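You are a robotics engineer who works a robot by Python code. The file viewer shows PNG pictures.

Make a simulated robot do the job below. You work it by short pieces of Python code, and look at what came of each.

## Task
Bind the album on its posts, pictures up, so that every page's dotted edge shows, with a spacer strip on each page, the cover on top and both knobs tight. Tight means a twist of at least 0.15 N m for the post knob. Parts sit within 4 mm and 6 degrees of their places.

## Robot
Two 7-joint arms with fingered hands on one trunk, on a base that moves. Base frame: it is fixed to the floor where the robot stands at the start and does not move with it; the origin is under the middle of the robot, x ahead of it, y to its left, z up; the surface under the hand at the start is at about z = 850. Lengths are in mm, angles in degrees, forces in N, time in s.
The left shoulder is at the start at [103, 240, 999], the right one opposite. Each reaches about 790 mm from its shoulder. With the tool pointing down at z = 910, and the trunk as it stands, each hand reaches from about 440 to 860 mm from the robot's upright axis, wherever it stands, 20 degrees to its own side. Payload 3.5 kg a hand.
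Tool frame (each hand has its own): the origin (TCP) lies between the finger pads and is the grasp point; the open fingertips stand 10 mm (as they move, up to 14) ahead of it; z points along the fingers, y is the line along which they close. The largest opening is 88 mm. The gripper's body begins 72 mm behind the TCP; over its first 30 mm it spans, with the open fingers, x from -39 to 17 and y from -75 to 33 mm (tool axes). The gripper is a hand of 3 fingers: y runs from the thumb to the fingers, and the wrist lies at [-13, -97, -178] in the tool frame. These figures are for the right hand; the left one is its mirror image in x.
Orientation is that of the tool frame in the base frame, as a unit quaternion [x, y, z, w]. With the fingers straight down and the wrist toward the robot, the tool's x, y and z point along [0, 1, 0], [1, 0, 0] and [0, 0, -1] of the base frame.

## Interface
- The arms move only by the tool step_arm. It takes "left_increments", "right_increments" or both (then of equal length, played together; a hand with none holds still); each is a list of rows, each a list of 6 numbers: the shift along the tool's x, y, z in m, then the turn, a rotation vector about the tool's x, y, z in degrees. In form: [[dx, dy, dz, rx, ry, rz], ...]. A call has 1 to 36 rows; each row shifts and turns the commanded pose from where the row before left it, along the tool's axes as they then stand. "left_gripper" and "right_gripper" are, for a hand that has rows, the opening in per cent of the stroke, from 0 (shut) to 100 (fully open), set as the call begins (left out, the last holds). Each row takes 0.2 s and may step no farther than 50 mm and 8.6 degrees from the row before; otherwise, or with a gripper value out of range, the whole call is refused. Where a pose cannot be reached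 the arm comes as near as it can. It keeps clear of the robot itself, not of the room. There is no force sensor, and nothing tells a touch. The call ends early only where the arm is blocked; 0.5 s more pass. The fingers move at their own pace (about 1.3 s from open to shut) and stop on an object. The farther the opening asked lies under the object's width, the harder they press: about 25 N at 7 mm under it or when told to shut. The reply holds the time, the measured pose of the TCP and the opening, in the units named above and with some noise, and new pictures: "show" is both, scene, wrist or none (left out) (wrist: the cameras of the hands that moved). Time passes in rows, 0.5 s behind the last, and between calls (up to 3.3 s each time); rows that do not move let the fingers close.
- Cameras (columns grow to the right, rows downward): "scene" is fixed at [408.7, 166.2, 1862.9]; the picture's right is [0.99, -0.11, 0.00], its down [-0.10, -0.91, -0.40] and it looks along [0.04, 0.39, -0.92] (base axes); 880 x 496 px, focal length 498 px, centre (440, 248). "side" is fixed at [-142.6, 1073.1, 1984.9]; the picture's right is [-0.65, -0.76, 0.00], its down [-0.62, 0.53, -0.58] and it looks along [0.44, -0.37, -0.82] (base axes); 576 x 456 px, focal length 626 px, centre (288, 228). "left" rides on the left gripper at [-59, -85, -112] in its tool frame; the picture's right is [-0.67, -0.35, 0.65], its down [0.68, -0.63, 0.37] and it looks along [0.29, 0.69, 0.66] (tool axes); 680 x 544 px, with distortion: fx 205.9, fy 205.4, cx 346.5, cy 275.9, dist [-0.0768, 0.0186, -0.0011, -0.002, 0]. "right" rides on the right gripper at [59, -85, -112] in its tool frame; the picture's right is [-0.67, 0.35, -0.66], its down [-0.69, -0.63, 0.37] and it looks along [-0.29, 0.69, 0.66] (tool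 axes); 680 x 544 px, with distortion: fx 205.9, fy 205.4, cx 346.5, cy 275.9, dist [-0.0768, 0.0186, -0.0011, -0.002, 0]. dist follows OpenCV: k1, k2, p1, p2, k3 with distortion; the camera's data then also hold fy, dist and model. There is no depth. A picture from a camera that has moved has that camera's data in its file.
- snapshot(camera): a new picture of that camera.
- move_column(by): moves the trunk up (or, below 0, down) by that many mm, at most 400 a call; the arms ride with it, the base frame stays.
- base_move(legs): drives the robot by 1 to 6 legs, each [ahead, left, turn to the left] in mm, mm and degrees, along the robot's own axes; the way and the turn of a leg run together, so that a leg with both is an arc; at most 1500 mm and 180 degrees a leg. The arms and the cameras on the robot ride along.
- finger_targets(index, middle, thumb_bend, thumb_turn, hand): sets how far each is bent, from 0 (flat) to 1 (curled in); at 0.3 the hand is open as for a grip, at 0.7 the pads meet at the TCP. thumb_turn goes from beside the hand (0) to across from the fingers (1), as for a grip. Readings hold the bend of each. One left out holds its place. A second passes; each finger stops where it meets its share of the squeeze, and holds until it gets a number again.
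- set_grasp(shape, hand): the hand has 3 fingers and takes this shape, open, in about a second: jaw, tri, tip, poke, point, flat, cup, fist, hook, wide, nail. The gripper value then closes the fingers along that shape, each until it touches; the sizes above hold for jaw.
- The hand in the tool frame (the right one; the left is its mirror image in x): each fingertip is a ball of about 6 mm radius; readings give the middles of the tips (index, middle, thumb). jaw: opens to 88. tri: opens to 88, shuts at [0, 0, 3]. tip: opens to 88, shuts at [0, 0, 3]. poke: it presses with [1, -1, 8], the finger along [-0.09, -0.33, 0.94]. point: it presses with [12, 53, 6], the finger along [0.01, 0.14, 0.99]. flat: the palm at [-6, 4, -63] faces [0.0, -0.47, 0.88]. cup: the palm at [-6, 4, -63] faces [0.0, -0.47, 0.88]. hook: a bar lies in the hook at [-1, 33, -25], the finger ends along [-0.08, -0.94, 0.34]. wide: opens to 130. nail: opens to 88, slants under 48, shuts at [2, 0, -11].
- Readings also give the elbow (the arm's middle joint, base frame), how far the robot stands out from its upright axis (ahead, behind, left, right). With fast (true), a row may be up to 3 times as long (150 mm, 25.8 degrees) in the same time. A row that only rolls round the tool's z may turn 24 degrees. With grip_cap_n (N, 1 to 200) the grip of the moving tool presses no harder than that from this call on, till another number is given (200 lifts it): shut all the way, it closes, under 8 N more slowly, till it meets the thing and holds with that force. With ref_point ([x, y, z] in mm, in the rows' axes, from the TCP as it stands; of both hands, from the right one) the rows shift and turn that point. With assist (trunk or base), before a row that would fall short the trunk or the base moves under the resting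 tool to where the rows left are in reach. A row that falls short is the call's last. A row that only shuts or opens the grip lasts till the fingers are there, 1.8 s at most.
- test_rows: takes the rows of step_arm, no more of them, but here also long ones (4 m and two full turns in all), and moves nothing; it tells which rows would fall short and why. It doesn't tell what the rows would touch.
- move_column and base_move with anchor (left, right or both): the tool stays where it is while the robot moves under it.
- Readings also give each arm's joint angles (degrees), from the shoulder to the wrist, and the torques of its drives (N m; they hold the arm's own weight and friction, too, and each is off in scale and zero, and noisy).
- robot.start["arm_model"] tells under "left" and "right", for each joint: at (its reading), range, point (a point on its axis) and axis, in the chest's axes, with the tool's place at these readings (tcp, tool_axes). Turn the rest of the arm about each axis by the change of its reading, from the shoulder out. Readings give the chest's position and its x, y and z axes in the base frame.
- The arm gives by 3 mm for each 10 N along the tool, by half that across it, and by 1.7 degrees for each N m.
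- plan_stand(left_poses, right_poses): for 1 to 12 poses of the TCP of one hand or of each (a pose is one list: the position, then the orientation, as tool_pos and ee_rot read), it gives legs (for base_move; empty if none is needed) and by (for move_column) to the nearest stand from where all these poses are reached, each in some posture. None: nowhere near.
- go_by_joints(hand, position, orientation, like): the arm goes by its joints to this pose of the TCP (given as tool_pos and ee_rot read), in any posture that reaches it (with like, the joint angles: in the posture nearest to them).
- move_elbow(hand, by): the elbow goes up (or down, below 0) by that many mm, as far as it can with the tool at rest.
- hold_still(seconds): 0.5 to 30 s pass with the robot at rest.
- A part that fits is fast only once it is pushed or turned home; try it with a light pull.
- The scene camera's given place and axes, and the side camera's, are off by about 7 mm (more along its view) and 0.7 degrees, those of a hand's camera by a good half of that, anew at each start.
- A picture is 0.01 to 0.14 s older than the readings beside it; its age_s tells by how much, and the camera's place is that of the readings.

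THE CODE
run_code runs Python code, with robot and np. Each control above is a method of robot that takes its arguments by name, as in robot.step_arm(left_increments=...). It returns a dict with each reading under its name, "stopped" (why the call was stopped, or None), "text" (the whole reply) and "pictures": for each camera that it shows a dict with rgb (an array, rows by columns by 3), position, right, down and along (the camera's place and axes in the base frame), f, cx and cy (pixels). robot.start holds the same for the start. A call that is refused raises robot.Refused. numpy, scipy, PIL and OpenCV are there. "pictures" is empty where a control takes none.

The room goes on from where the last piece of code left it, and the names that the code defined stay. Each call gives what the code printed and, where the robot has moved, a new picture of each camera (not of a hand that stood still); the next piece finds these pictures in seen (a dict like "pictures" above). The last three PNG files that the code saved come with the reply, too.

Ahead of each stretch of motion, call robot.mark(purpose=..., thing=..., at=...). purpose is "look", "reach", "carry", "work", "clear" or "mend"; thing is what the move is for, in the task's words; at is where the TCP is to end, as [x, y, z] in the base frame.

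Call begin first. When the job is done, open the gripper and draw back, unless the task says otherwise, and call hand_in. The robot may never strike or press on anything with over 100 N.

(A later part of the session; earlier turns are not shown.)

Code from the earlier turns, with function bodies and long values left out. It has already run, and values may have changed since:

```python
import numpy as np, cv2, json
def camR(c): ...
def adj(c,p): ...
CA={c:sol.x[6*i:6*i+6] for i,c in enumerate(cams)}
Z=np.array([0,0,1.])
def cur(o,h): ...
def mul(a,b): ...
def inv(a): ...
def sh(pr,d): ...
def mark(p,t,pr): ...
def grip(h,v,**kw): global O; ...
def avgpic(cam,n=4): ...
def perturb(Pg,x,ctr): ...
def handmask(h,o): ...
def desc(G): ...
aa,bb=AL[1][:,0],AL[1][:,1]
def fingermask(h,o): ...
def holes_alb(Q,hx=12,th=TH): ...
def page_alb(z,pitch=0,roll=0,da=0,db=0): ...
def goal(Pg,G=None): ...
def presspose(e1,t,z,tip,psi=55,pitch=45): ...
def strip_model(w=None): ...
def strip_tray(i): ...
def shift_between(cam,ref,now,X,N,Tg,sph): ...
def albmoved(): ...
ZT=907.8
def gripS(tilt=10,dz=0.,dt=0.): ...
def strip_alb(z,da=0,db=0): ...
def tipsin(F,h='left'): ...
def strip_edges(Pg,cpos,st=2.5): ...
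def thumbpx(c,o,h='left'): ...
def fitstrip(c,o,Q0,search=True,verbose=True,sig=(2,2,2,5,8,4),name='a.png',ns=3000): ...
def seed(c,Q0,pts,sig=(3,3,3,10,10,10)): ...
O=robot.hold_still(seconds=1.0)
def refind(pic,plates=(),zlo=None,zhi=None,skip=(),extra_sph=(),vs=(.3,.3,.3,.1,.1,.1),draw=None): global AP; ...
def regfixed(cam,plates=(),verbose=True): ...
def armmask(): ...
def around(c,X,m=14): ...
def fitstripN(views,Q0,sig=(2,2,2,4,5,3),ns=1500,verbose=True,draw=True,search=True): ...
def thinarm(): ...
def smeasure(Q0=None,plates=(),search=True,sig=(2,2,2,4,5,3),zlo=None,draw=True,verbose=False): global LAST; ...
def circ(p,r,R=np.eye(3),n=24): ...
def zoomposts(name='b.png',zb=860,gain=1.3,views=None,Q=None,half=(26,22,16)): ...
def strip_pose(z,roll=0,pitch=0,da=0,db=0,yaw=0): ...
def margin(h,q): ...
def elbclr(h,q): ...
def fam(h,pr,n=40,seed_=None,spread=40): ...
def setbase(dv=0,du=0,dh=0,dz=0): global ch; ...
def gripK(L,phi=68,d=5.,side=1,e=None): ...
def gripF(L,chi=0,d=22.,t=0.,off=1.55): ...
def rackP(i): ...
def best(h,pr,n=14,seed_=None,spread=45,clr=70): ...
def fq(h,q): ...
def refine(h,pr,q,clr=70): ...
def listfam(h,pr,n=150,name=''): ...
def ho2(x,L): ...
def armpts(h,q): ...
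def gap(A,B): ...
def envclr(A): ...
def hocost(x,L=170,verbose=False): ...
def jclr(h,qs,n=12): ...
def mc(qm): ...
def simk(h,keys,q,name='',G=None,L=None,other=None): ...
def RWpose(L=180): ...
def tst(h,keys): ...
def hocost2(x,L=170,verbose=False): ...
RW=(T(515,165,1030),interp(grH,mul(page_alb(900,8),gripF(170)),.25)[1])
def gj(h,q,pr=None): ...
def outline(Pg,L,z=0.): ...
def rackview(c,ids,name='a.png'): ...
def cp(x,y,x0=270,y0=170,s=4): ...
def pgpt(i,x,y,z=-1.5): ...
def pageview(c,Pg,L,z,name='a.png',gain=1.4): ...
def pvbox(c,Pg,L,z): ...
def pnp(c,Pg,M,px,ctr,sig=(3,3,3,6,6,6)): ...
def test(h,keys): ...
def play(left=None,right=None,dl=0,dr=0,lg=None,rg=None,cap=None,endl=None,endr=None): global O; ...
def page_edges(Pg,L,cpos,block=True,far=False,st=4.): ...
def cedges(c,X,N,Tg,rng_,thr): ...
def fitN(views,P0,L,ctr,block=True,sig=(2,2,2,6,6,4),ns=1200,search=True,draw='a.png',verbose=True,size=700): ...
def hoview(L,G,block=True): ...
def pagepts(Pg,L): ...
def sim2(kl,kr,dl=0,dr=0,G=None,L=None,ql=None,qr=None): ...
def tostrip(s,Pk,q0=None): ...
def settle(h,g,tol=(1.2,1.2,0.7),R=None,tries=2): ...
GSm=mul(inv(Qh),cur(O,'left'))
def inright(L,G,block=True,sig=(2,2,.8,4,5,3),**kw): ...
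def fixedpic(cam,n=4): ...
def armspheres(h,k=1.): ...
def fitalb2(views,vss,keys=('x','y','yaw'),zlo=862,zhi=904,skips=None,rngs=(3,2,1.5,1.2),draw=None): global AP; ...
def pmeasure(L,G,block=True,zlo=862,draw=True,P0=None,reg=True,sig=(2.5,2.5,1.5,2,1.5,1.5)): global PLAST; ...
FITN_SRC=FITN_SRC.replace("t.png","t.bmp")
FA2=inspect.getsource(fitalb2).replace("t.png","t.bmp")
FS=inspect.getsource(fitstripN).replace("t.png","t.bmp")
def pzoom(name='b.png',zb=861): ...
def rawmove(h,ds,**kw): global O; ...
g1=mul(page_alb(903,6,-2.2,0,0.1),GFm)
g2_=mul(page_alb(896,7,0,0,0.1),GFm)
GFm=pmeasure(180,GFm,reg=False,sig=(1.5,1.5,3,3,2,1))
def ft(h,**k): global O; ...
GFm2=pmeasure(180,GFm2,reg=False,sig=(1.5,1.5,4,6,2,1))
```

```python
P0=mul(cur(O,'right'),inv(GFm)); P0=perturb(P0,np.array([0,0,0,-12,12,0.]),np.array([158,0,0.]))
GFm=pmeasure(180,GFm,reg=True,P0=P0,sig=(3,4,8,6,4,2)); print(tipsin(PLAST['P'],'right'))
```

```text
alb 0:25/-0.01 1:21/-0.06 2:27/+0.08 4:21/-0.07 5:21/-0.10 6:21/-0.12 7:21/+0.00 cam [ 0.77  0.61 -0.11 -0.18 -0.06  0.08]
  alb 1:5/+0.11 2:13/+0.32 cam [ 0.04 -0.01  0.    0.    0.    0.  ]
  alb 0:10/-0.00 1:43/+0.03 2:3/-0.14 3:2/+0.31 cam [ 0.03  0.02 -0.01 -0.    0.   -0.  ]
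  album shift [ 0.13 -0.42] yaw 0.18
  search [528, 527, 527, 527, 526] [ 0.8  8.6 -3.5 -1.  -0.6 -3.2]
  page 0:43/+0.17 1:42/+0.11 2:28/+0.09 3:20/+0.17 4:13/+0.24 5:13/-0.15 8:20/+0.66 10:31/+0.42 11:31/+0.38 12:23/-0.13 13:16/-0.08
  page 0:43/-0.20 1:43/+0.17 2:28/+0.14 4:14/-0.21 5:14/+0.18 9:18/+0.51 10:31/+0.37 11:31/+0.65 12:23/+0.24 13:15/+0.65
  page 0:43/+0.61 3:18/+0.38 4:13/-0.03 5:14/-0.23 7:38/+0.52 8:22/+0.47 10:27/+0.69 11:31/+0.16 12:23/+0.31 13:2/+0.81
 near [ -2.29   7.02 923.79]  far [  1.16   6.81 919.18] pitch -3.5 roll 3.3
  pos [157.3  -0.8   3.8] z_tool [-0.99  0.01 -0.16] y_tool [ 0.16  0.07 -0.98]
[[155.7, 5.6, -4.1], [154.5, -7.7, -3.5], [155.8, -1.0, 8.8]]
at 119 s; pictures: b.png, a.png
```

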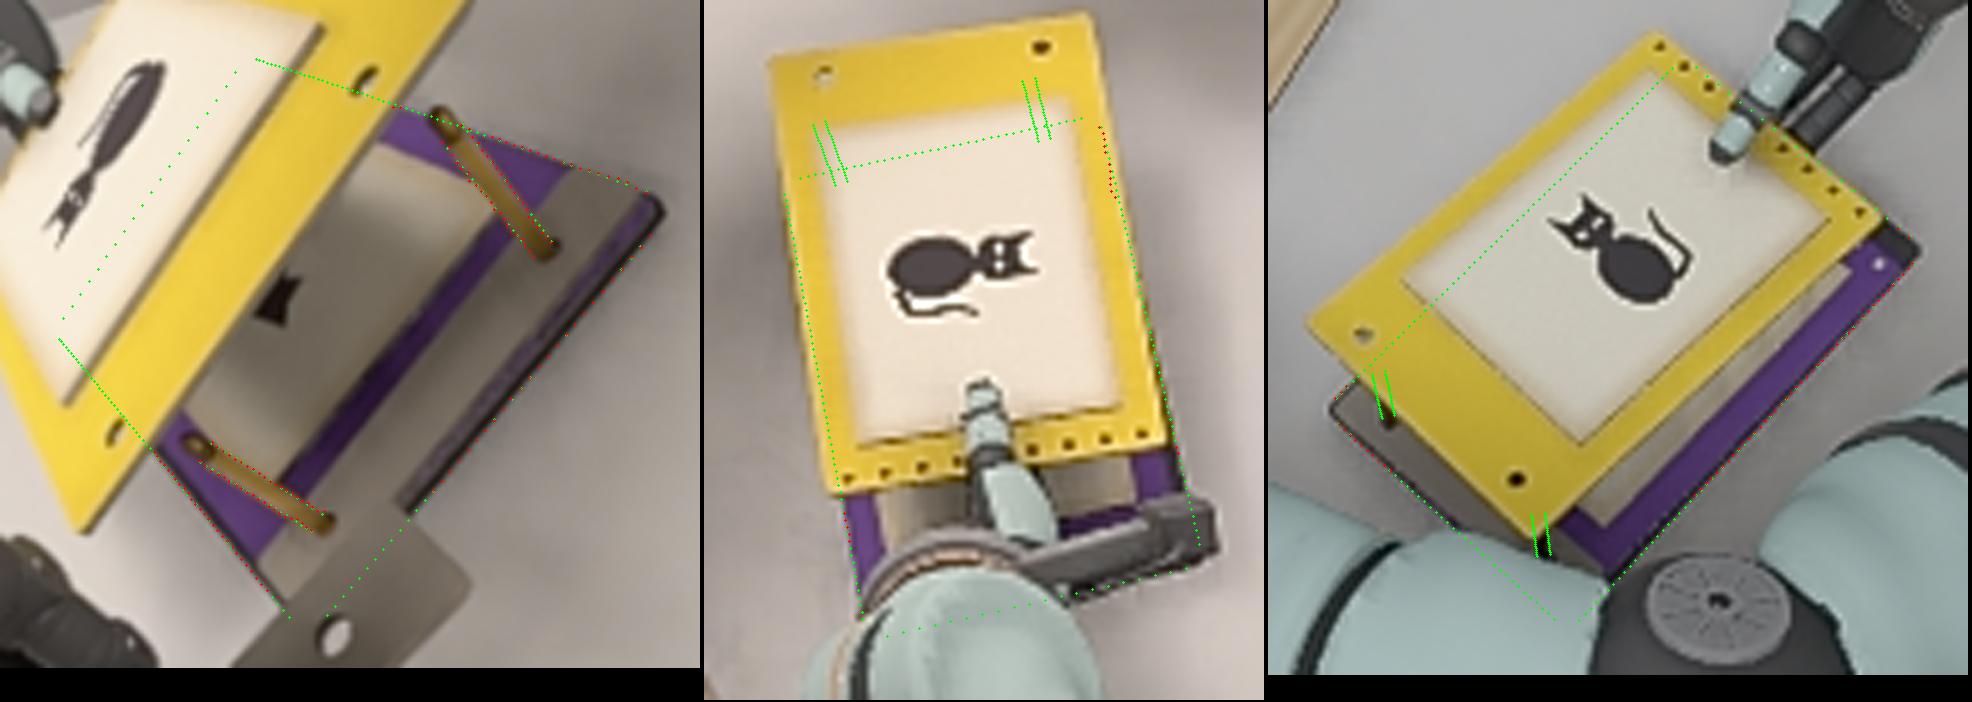

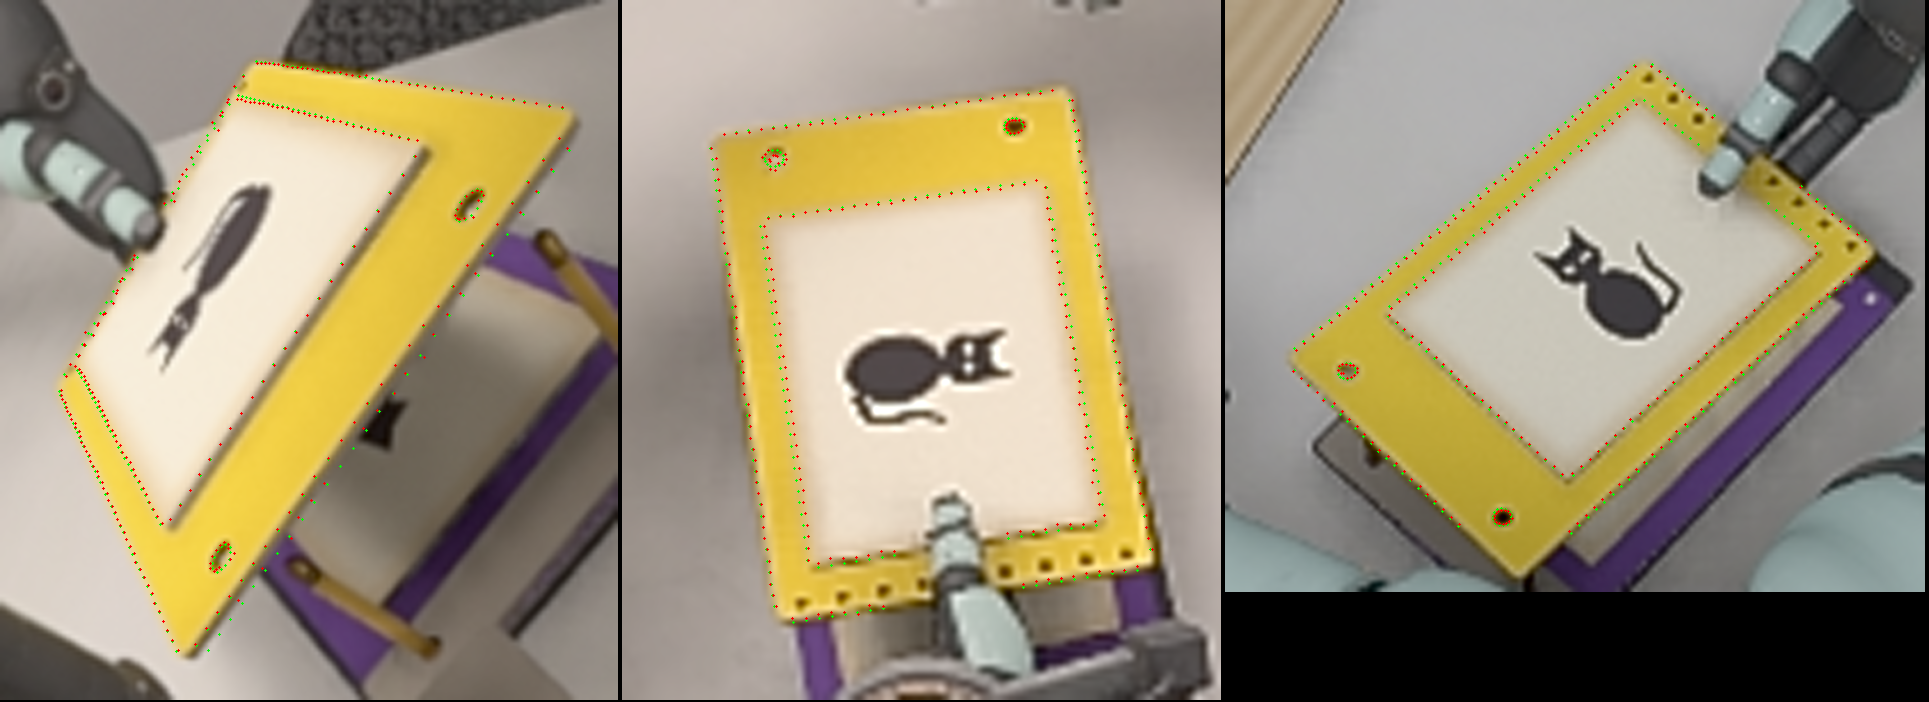

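View /workdir/runs/start0/a.png

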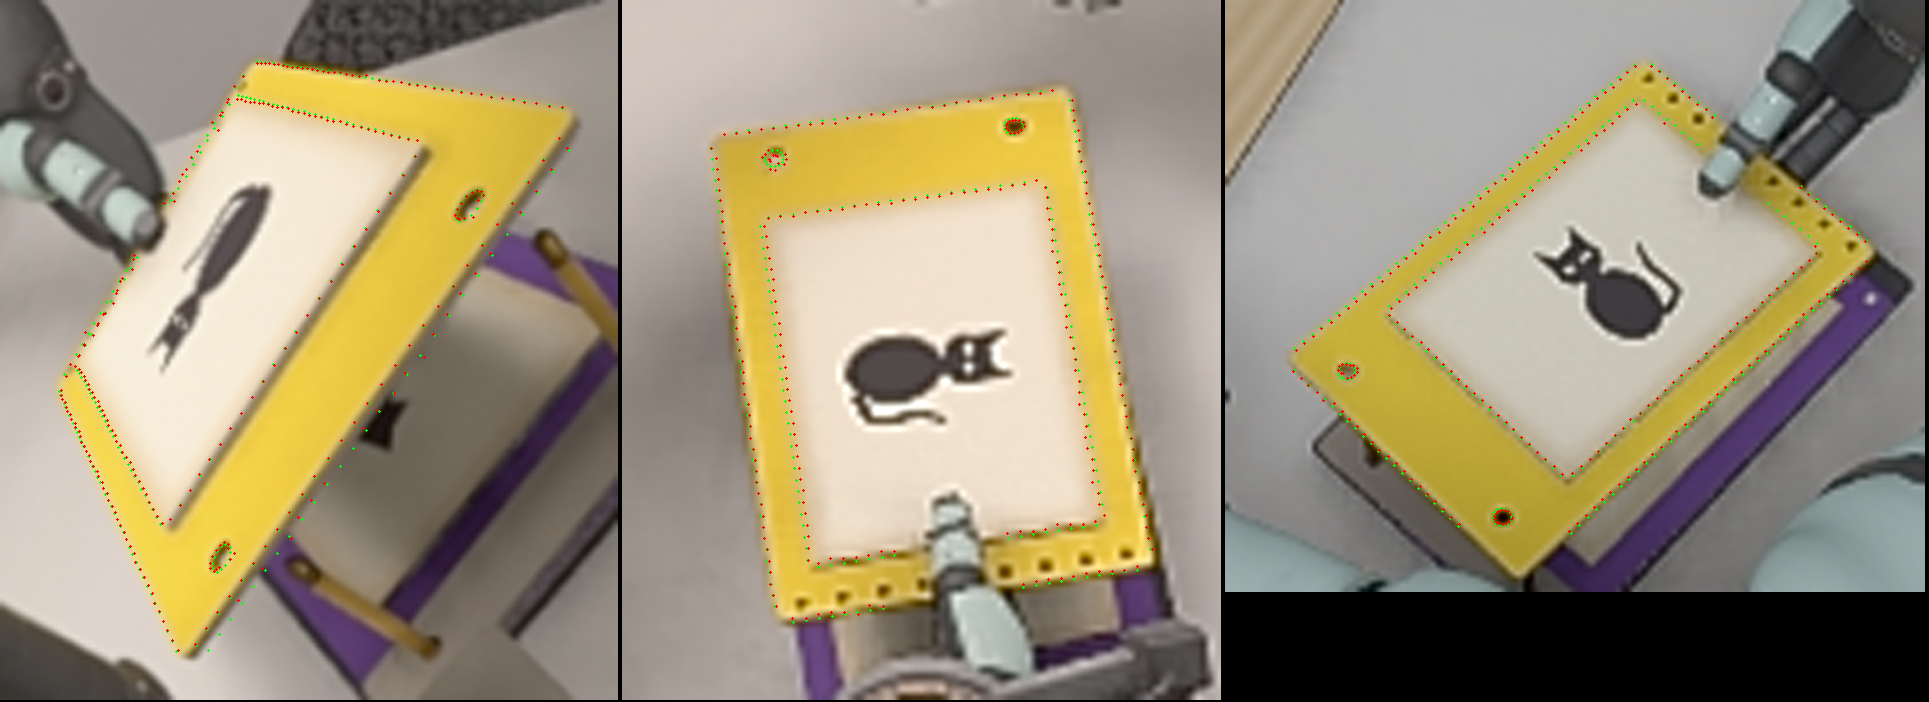

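```python
mark('carry','page (second longest)',mul(page_alb(863,11),GFm))
g=mul(page_alb(ZT+2.2,3),GFm); test('right',[g,mul(page_alb(863,11),GFm)]); play(right=[(g,7,3)])
GFm=pmeasure(180,GFm,reg=False,sig=(1.5,1.5,2,2,1,1)); pzoom(); print(O['right_fingertips'])
```

```text
right every row is in reach
t=120.4 right rows 4/4 err [-0.9  1.3  0.9] [ 0.2 -0.2  0. ] open 0.0 q [127, 11, -79, 99, -113, 52, 17]
  search [523, 523, 523, 523, 522] [ 0.6  1.7  3.2 -0.4  1.4 -0.1]
  page 0:43/+0.14 1:43/+0.10 2:28/+0.08 3:24/-0.13 4:14/-0.25 5:14/-0.08 8:19/+0.69 10:30/+0.44 11:31/+0.48 12:23/-0.14 13:11/+0.58
  page 0:40/-0.19 1:43/+0.19 2:28/+0.05 4:14/-0.04 5:13/+0.16 9:1/+0.70 10:31/+0.32 11:31/+0.69 12:23/+0.34 13:14/+0.58
  page 0:43/+0.59 3:19/+0.43 4:14/-0.04 5:6/-0.38 7:37/+0.37 8:19/+0.30 10:31/+0.59 11:31/+0.27 12:23/+0.26 13:2/+0.91
 near [ -0.15  -0.06 913.93]  far [ -0.21  -0.06 913.63] pitch 1.6 roll 0.2
  pos [156.3  -2.2   4.5] z_tool [-0.98  0.01 -0.18] y_tool [ 0.18  0.07 -0.98]
[[5.8, 8.0, 2.9], [-7.4, 6.3, 3.9], [0.1, -5.1, 0.7]]
at 120 s; pictures: scene, right, side, b.png
```

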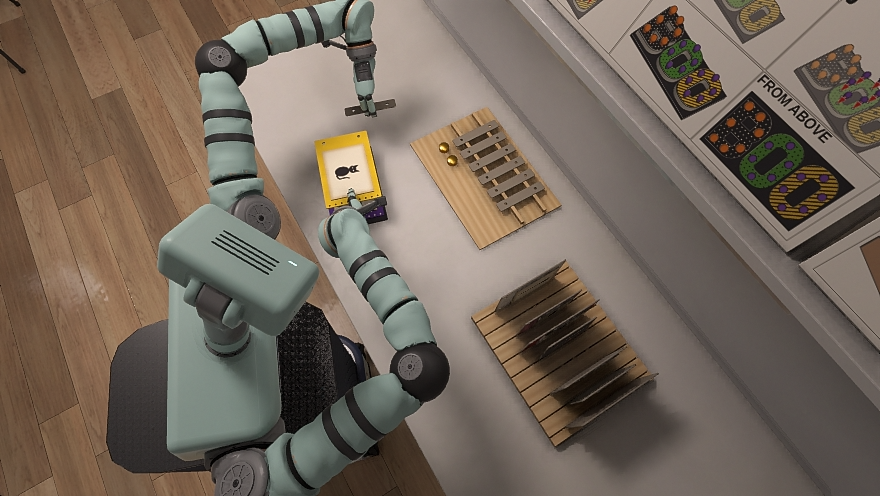

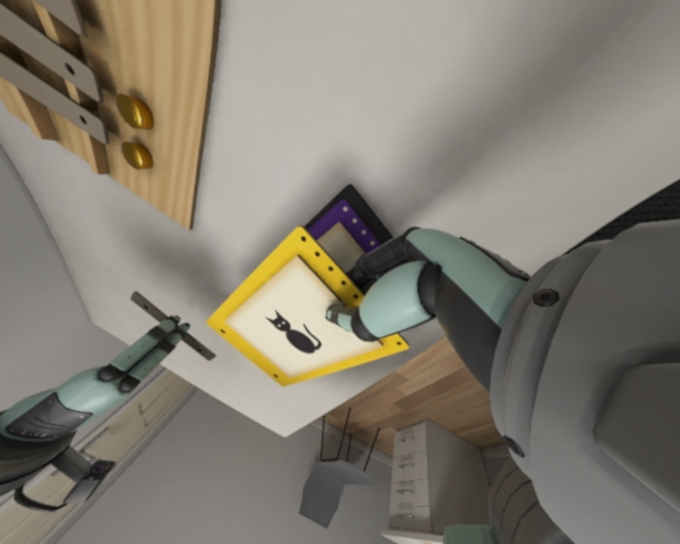

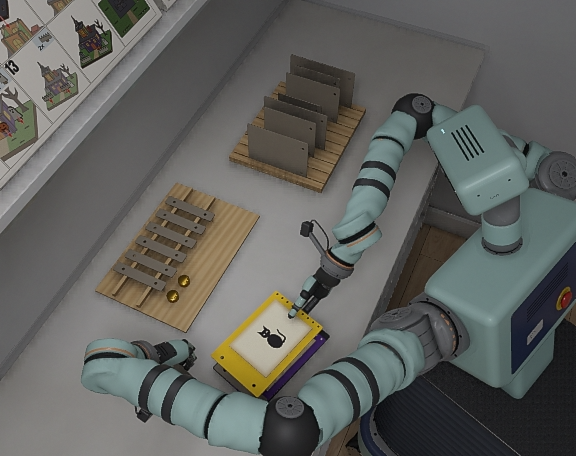

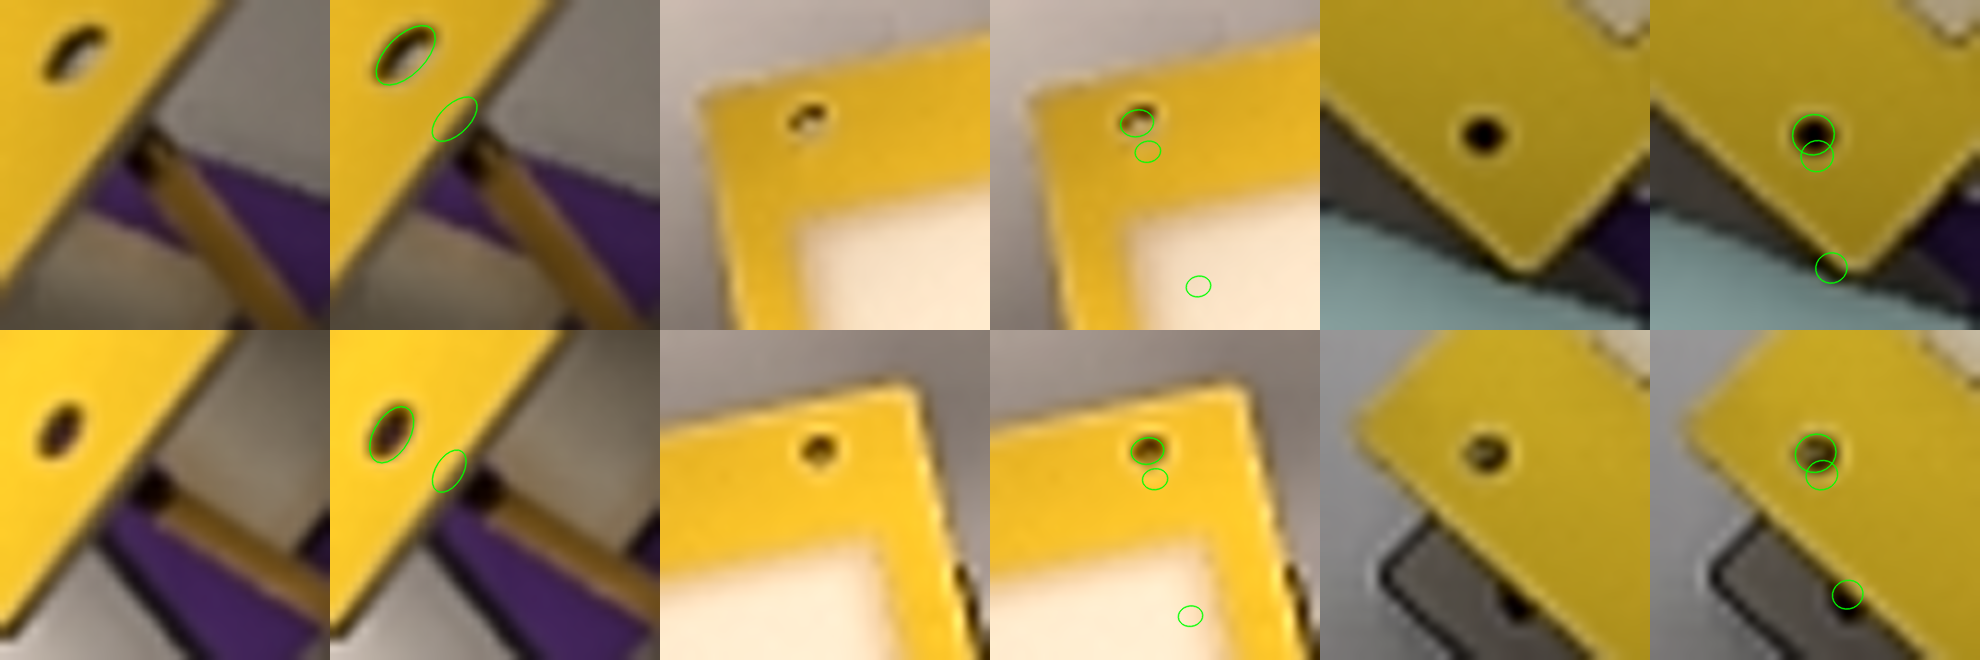

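```python
rawmove('right',[-2*Z,-3*Z,-3*Z,-3*Z,-3*Z])
GFm=pmeasure(180,GFm,reg=False,sig=(1.5,1.5,4,4,2,1)); pzoom(); print(O['right_fingertips'])
```

```text
t=121.6 None moved [  0.2   0.1 -15.3]
  search [532, 532, 531, 531, 531] [-0.6 -1.2  1.   0.1  0.2  0.2]
  page 0:43/+0.12 1:43/-0.03 2:28/+0.00 3:24/-0.28 4:12/-0.01 5:13/-0.02 8:9/+0.53 10:31/+0.31 11:31/+0.37 12:23/-0.04 13:16/+0.42
  page 0:40/-0.27 1:43/+0.23 2:28/+0.01 4:14/-0.22 5:14/-0.28 9:1/+0.70 10:31/+0.30 11:31/+0.69 12:23/+0.15 13:15/+0.65
  page 0:42/+0.47 3:19/+0.36 4:14/+0.05 7:35/+0.18 8:16/+0.33 10:31/+0.50 11:31/+0.43 12:23/+0.33 13:2/+0.94
 near [ -0.48  -0.49 899.13]  far [ -0.32  -0.49 898.61] pitch 1.6 roll 0.4
  pos [156.7  -1.3   4.1] z_tool [-0.98  0.01 -0.18] y_tool [ 0.18  0.07 -0.98]
[[5.8, 8.0, 2.9], [-7.4, 6.3, 3.9], [0.1, -5.1, 0.7]]
at 122 s; pictures: scene, right, side, b.png
```

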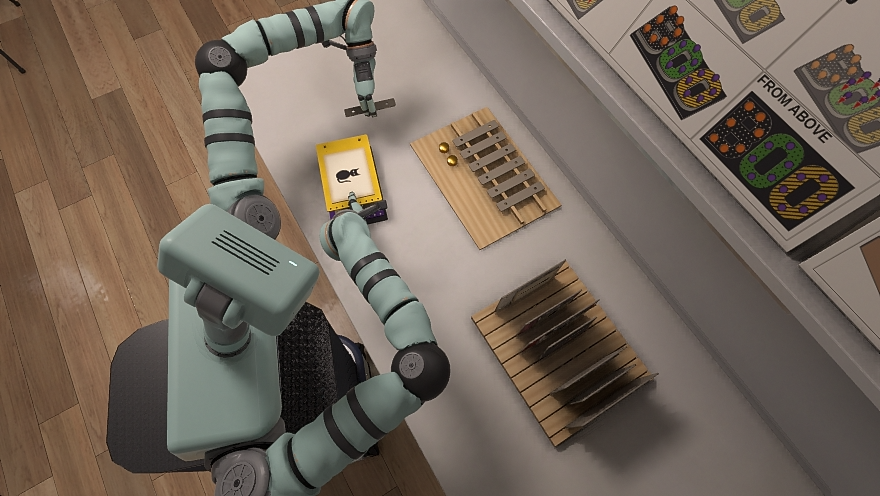

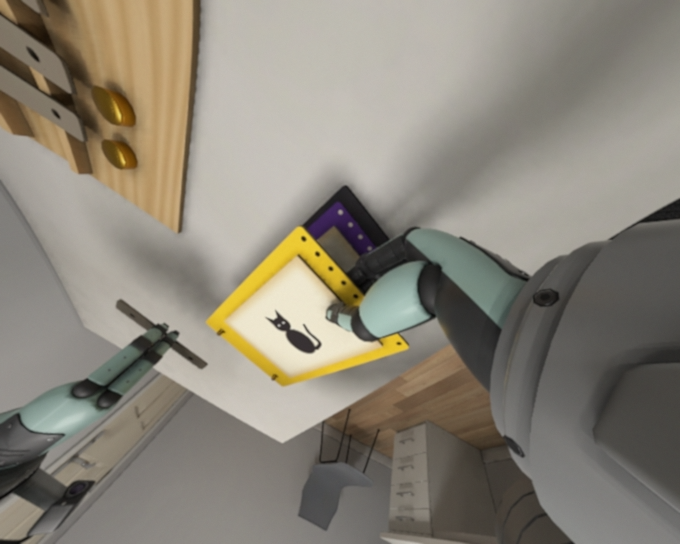

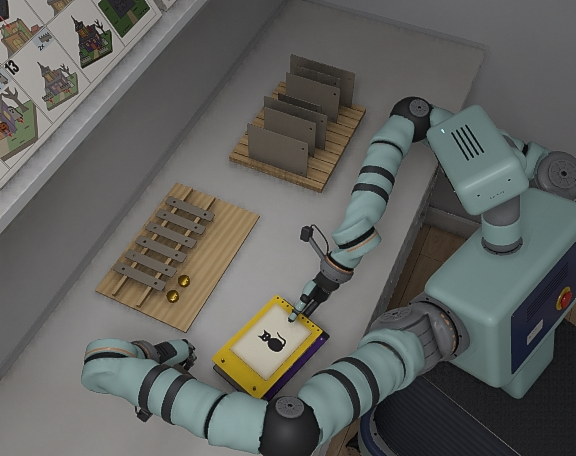

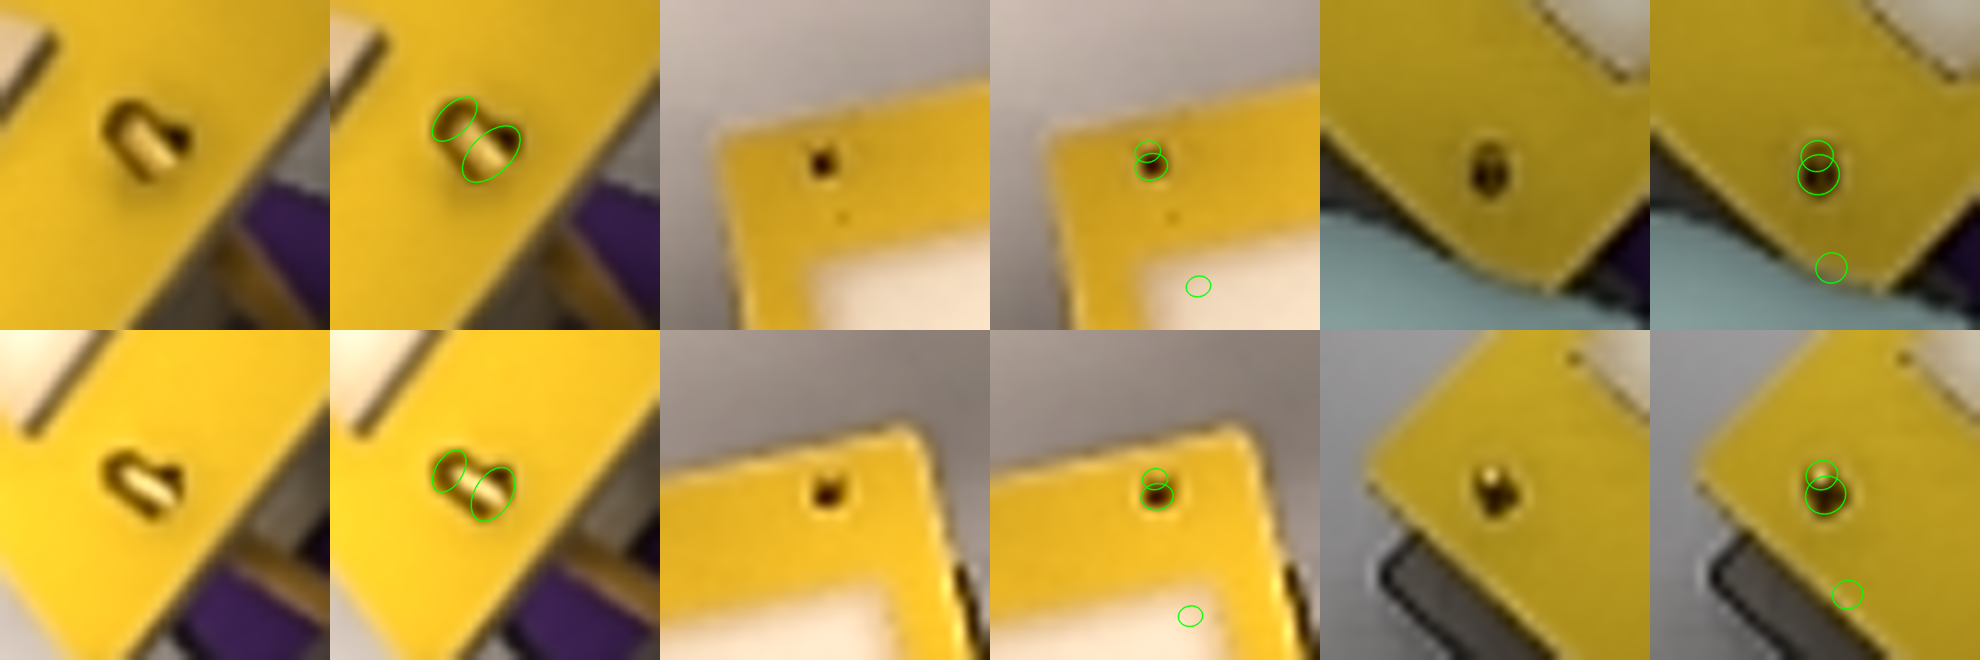

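```python
g=mul(page_alb(863.5,9.5,0,-0.2,-0.1),GFm); play(right=[(g,8,2)])
GFm=pmeasure(180,GFm,reg=False,sig=(1.5,1.5,5,5,3,1)); pzoom(); print(O['right_fingertips'])
```

```text
t=123.4 right rows 6/6 err [ 0.1 -0.4  0.8] [-0.3 -0.2 -0.1] open 0.0 q [125, 6, -78, 93, -112, 62, 7]
  search [494, 494, 494, 493, 485] [ 0.4  0.7  0.6 -0.1  0.4 -0.2]
  page 0:43/+0.00 1:43/-0.10 2:19/-0.05 3:24/-0.15 4:12/-0.11 5:13/-0.08 8:17/-0.77 10:31/+0.32 11:30/+0.24 12:22/+0.15 13:16/+0.40
  page 0:33/-0.08 1:36/+0.20 2:28/+0.08 4:14/-0.15 5:14/-0.01 10:24/+0.41 11:27/+0.58 12:23/+0.35
  page 0:43/+0.09 3:18/-0.03 4:13/-0.06 7:32/+0.23 8:11/+0.10 10:31/+0.48 11:31/+0.48 12:23/+0.53 13:9/+0.87
 near [  0.42   0.45 863.95]  far [  0.56   0.45 863.95] pitch 9.5 roll 0.0
  pos [156.4  -1.4   4.5] z_tool [-0.98  0.   -0.19] y_tool [ 0.18  0.07 -0.98]
[[5.8, 8.0, 2.9], [-8.2, 7.0, 4.7], [-0.2, -4.1, 1.3]]
at 123 s; pictures: scene, right, side, b.png
```

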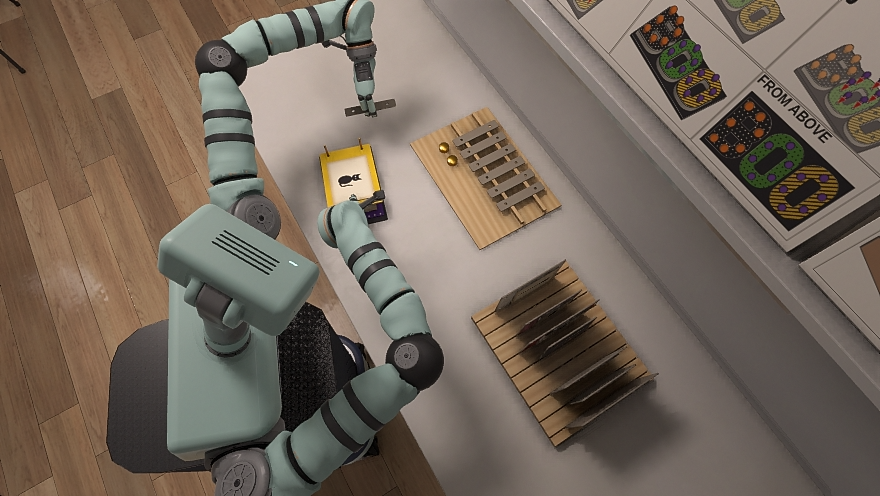

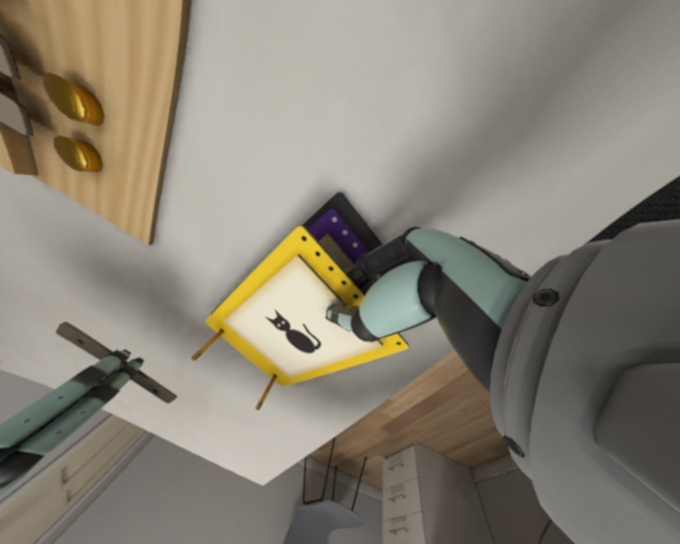

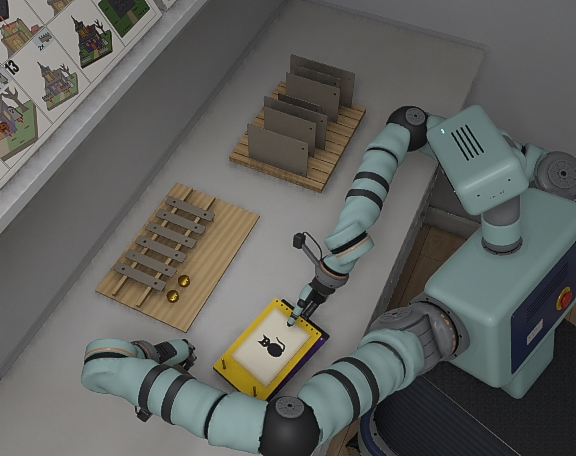

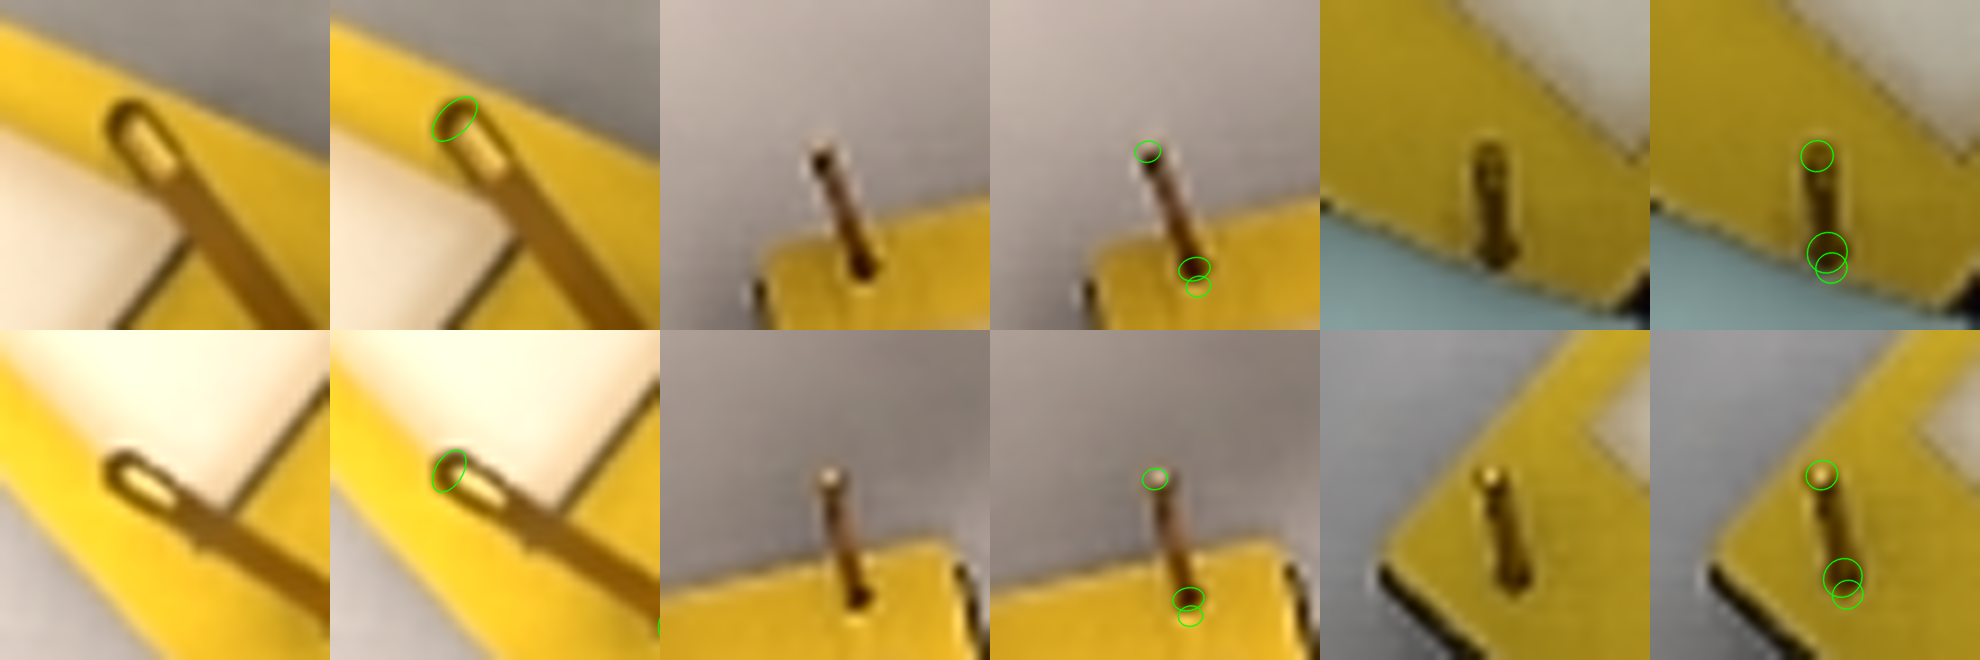

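```python
a=cur(O,'right'); mark('clear','page (second longest)',RW)
kr=[(sh(a,22*aa-6*Z),12,5),(sh(a,46*aa-5*Z),16,5),sh(a,90*aa+40*Z),RW]
sh_=mul(strip_pose(ZT+7),GSm); kl=[(mul(strip_pose(ZT+16,da=-30,db=22),GSm),30,6),(sh_,18,5)]
test('right',kr); grip('right',16); play(right=kr,left=kl,dl=6)
LAST=dict(G=GSm,tp=cur(O,'left'),rd=cur(O,'left'))
def smeasure(G,plates=(),sig=(1.5,1.5,1.5,3,3,3),zlo=868,reg=True):
    global SLAST
    tp=cur(O,'left'); Q0=mul(tp,inv(G)); cL=adj(avgpic('left',4),CA['left']); plS=[(Q0,-1,25,61)]+list(plates)
    sF=armspheres('left')+armspheres('right'); vs=[(cL,handmask('left',O)+fingermask('left',O),plS)]+[(fixedpic(k),sF,plS) for k in('scene','side')]
    cs_=fitalb2(vs,[(1.2,1.2,.5,.12,.12,.12)]+[(.1,.1,.1,.001,.001,.001)]*2,zlo=zlo,skips=[(),(4,5,6,7),(4,5,6,7)])
    D=mul((cs_[0]['position'],camR(cs_[0])),inv((cL['position'],camR(cL))))
    views=[(cs_[0],[(mul(D,(p,np.eye(3)))[0],r) for p,r in thumbpx(None,O)],1.)]+[(c,thinarm(),1.) for c in cs_[1:]]
    Q=fitstripN(views,Q0,sig=sig); h,pi,ro=holes_alb(Q); Gn=mul(inv(Q),tp)
    print(' near',h[0].round(2),' far',h[1].round(2),f'pitch {pi:.1f} roll {ro:.1f}'); print(' ',desc(Gn)); SLAST=dict(Q=Q,h=h,views=views)
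    zoomposts('b.png',zlo-4,1.2,views,Q); return Gn
GSm=smeasure(GSm,zlo=872)
```

```text
right every row is in reach
t=124.5 None [550.48 526.26 893.8 ] open 13.0 [[6.5, 13.2, 4.1], [-6.5, 12.3, 5.1], [0.2, -8.7, 1.0]] [0.62, 0.62, 0.64, 1.0]
t=128.5 left rows 6/14 err [ 0.2 -0.9 -0.8] [-0.1  0.4  0.2] open 17.4 q [67, 140, -69, 111, -48, 95, 37]
t=128.5 right rows 14/14 err [-2.1 -0.5 -3.5] [-0.1  0.2  0.1] open 14.0 q [89, 79, -46, 124, -61, 61, -86]
  alb 0:38/-0.04 1:64/+0.00 3:16/-0.06 4:11/+0.55 5:10/+0.15 6:1/+0.16 cam [-0.52  0.12  0.52 -0.07  0.08  0.03]
  alb 0:7/-0.66 1:64/-0.15 2:64/-0.21 3:20/-0.16 cam [-0.04 -0.02  0.01  0.   -0.   -0.  ]
  alb 1:39/+0.06 2:17/+0.72 3:20/+0.07 cam [-0.   -0.04 -0.    0.   -0.    0.  ]
  album shift [-0.3   0.46] yaw -0.18
  search [165.9, 165.7, 165.7, 165.5, 165.5] [ 0.48  1.71 -0.15  2.31 -2.15 -1.5 ]
  strip 0:3/+0.21 1:10/-0.28 2:23/-0.24 3:29/-0.17 5:10/-0.32 7:10/-0.04 8:22/-0.08
  strip 1:10/+0.08 2:30/-0.29 4:20/-0.40 5:20/-0.36 6:10/+0.09 9:31/-0.04
  strip 
 near [  0.41   1.67 912.85]  far [  2.13   1.58 916.3 ] pitch 5.8 roll -2.5
  pos [13.3 -2.8  0.7] z_tool [-0.09  0.04 -1.  ] y_tool [ 0.99 -0.05 -0.09]
at 129 s; pictures: scene, right, left, side, b.png
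```

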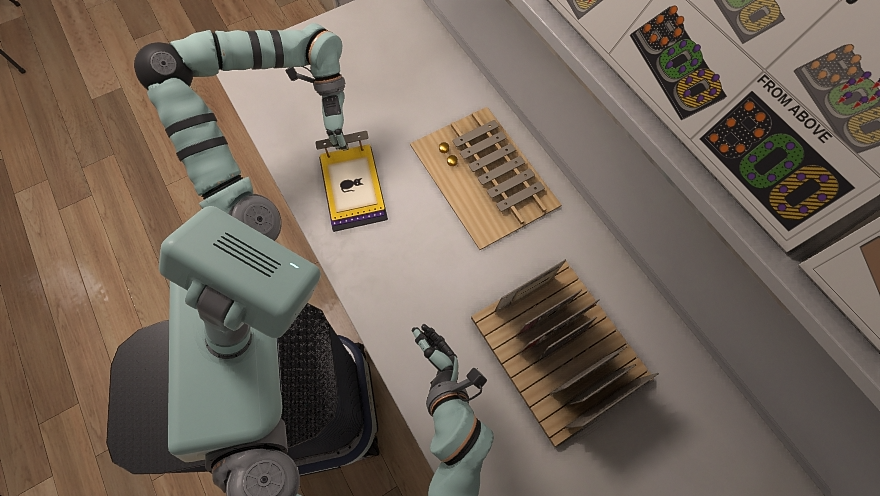

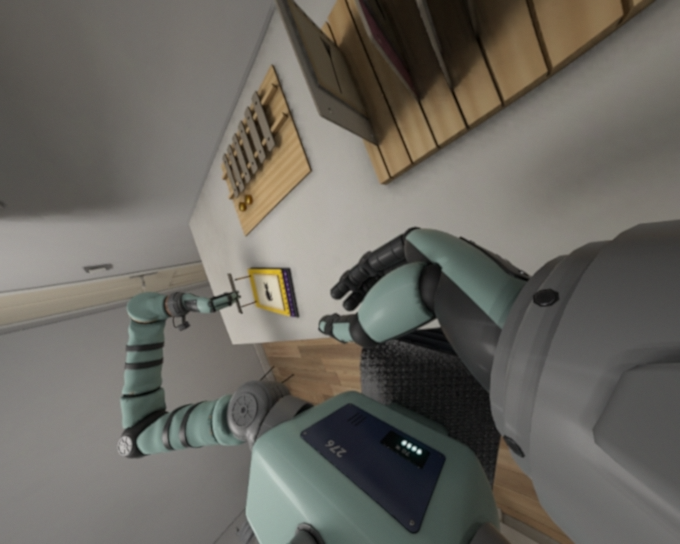

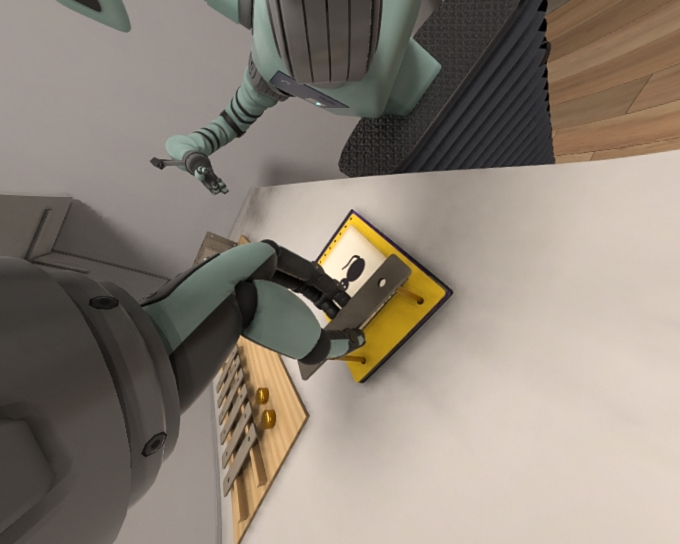

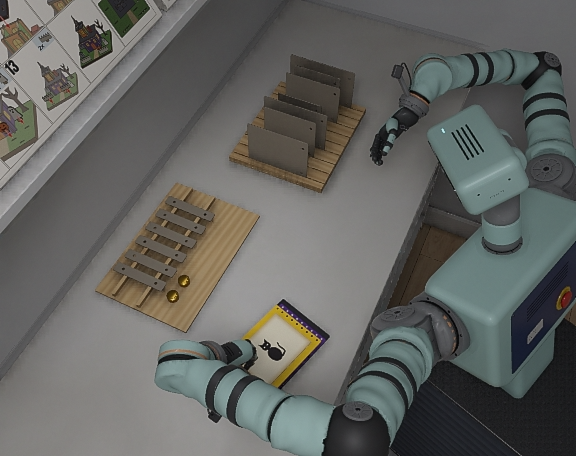

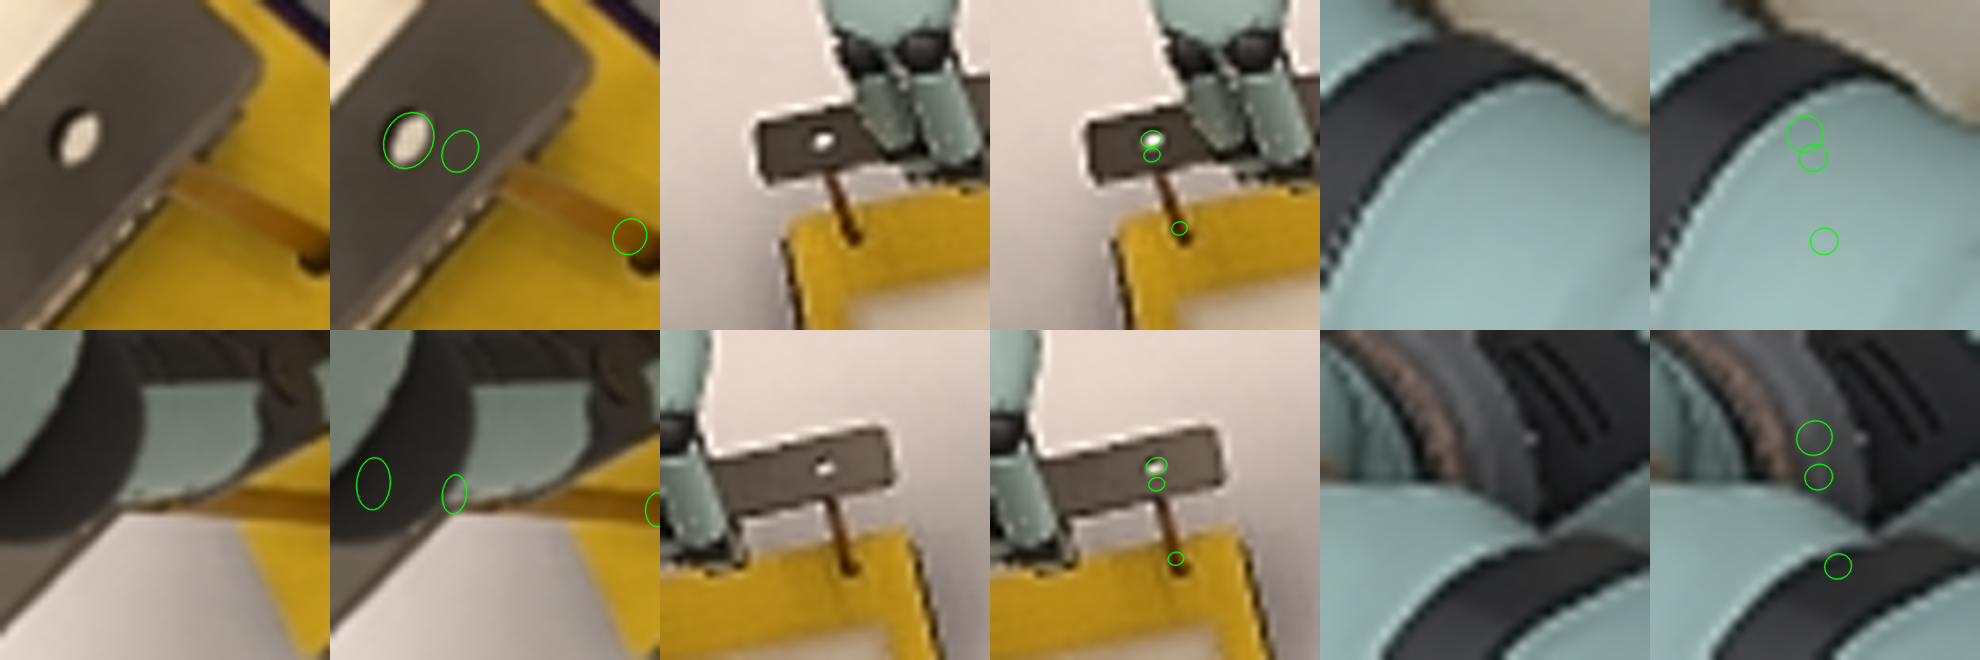

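```python
FS=FS.replace('size=800','size=650').replace('802-','652-'); exec(FS); FITN_SRC=FITN_SRC.replace('size=700','size=650'); exec(FITN_SRC); FA2=FA2.replace('size=700','size=650').replace('702-','652-'); exec(FA2)
g=mul(strip_pose(ZT+2.5,pitch=3),GSm); mark('carry','spacer strip',mul(strip_pose(870),GSm)); play(left=[(g,4,2)])
GSm=smeasure(GSm,zlo=872,sig=(1.2,1.2,1.2,1.5,2,1.5))
```

```text
t=129.6 left rows 4/4 err [-0.5 -1.   1.8] [-0.1 -0.  -0.1] open 17.4 q [65, 140, -67, 112, -50, 94, 41]
  alb 0:38/-0.02 1:64/+0.01 3:16/-0.03 4:6/+0.22 5:8/+0.02 cam [-0.3   0.58  0.28 -0.07  0.03 -0.02]
  alb 0:5/-0.58 1:64/-0.15 2:64/-0.18 3:20/-0.16 cam [-0.02 -0.02  0.02  0.   -0.    0.  ]
  alb 1:37/+0.06 2:12/+0.75 3:20/+0.07 cam [ 0.01 -0.03 -0.    0.    0.    0.  ]
  album shift [0.  0.1] yaw -0.04
  search [163.0, 162.5, 162.4, 162.4, 162.2] [-0.66  0.49 -2.16  0.35  1.67 -0.49]
  strip 0:3/-0.60 1:10/-0.83 2:23/-0.70 3:28/-0.66 5:16/+0.60 7:10/-0.58 8:20/-0.46
  strip 0:10/+0.19 1:10/+0.08 2:25/-0.15 4:20/-0.42 5:20/-0.16 9:31/+0.07
  strip 
 near [ -0.04   0.48 910.19]  far [ -0.02   0.48 910.49] pitch 0.5 roll -0.2
  pos [14.3 -3.5  2.6] z_tool [-0.04  0.03 -1.  ] y_tool [ 1.   -0.05 -0.04]
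at 130 s; pictures: scene, left, side, a.png, b.png
```

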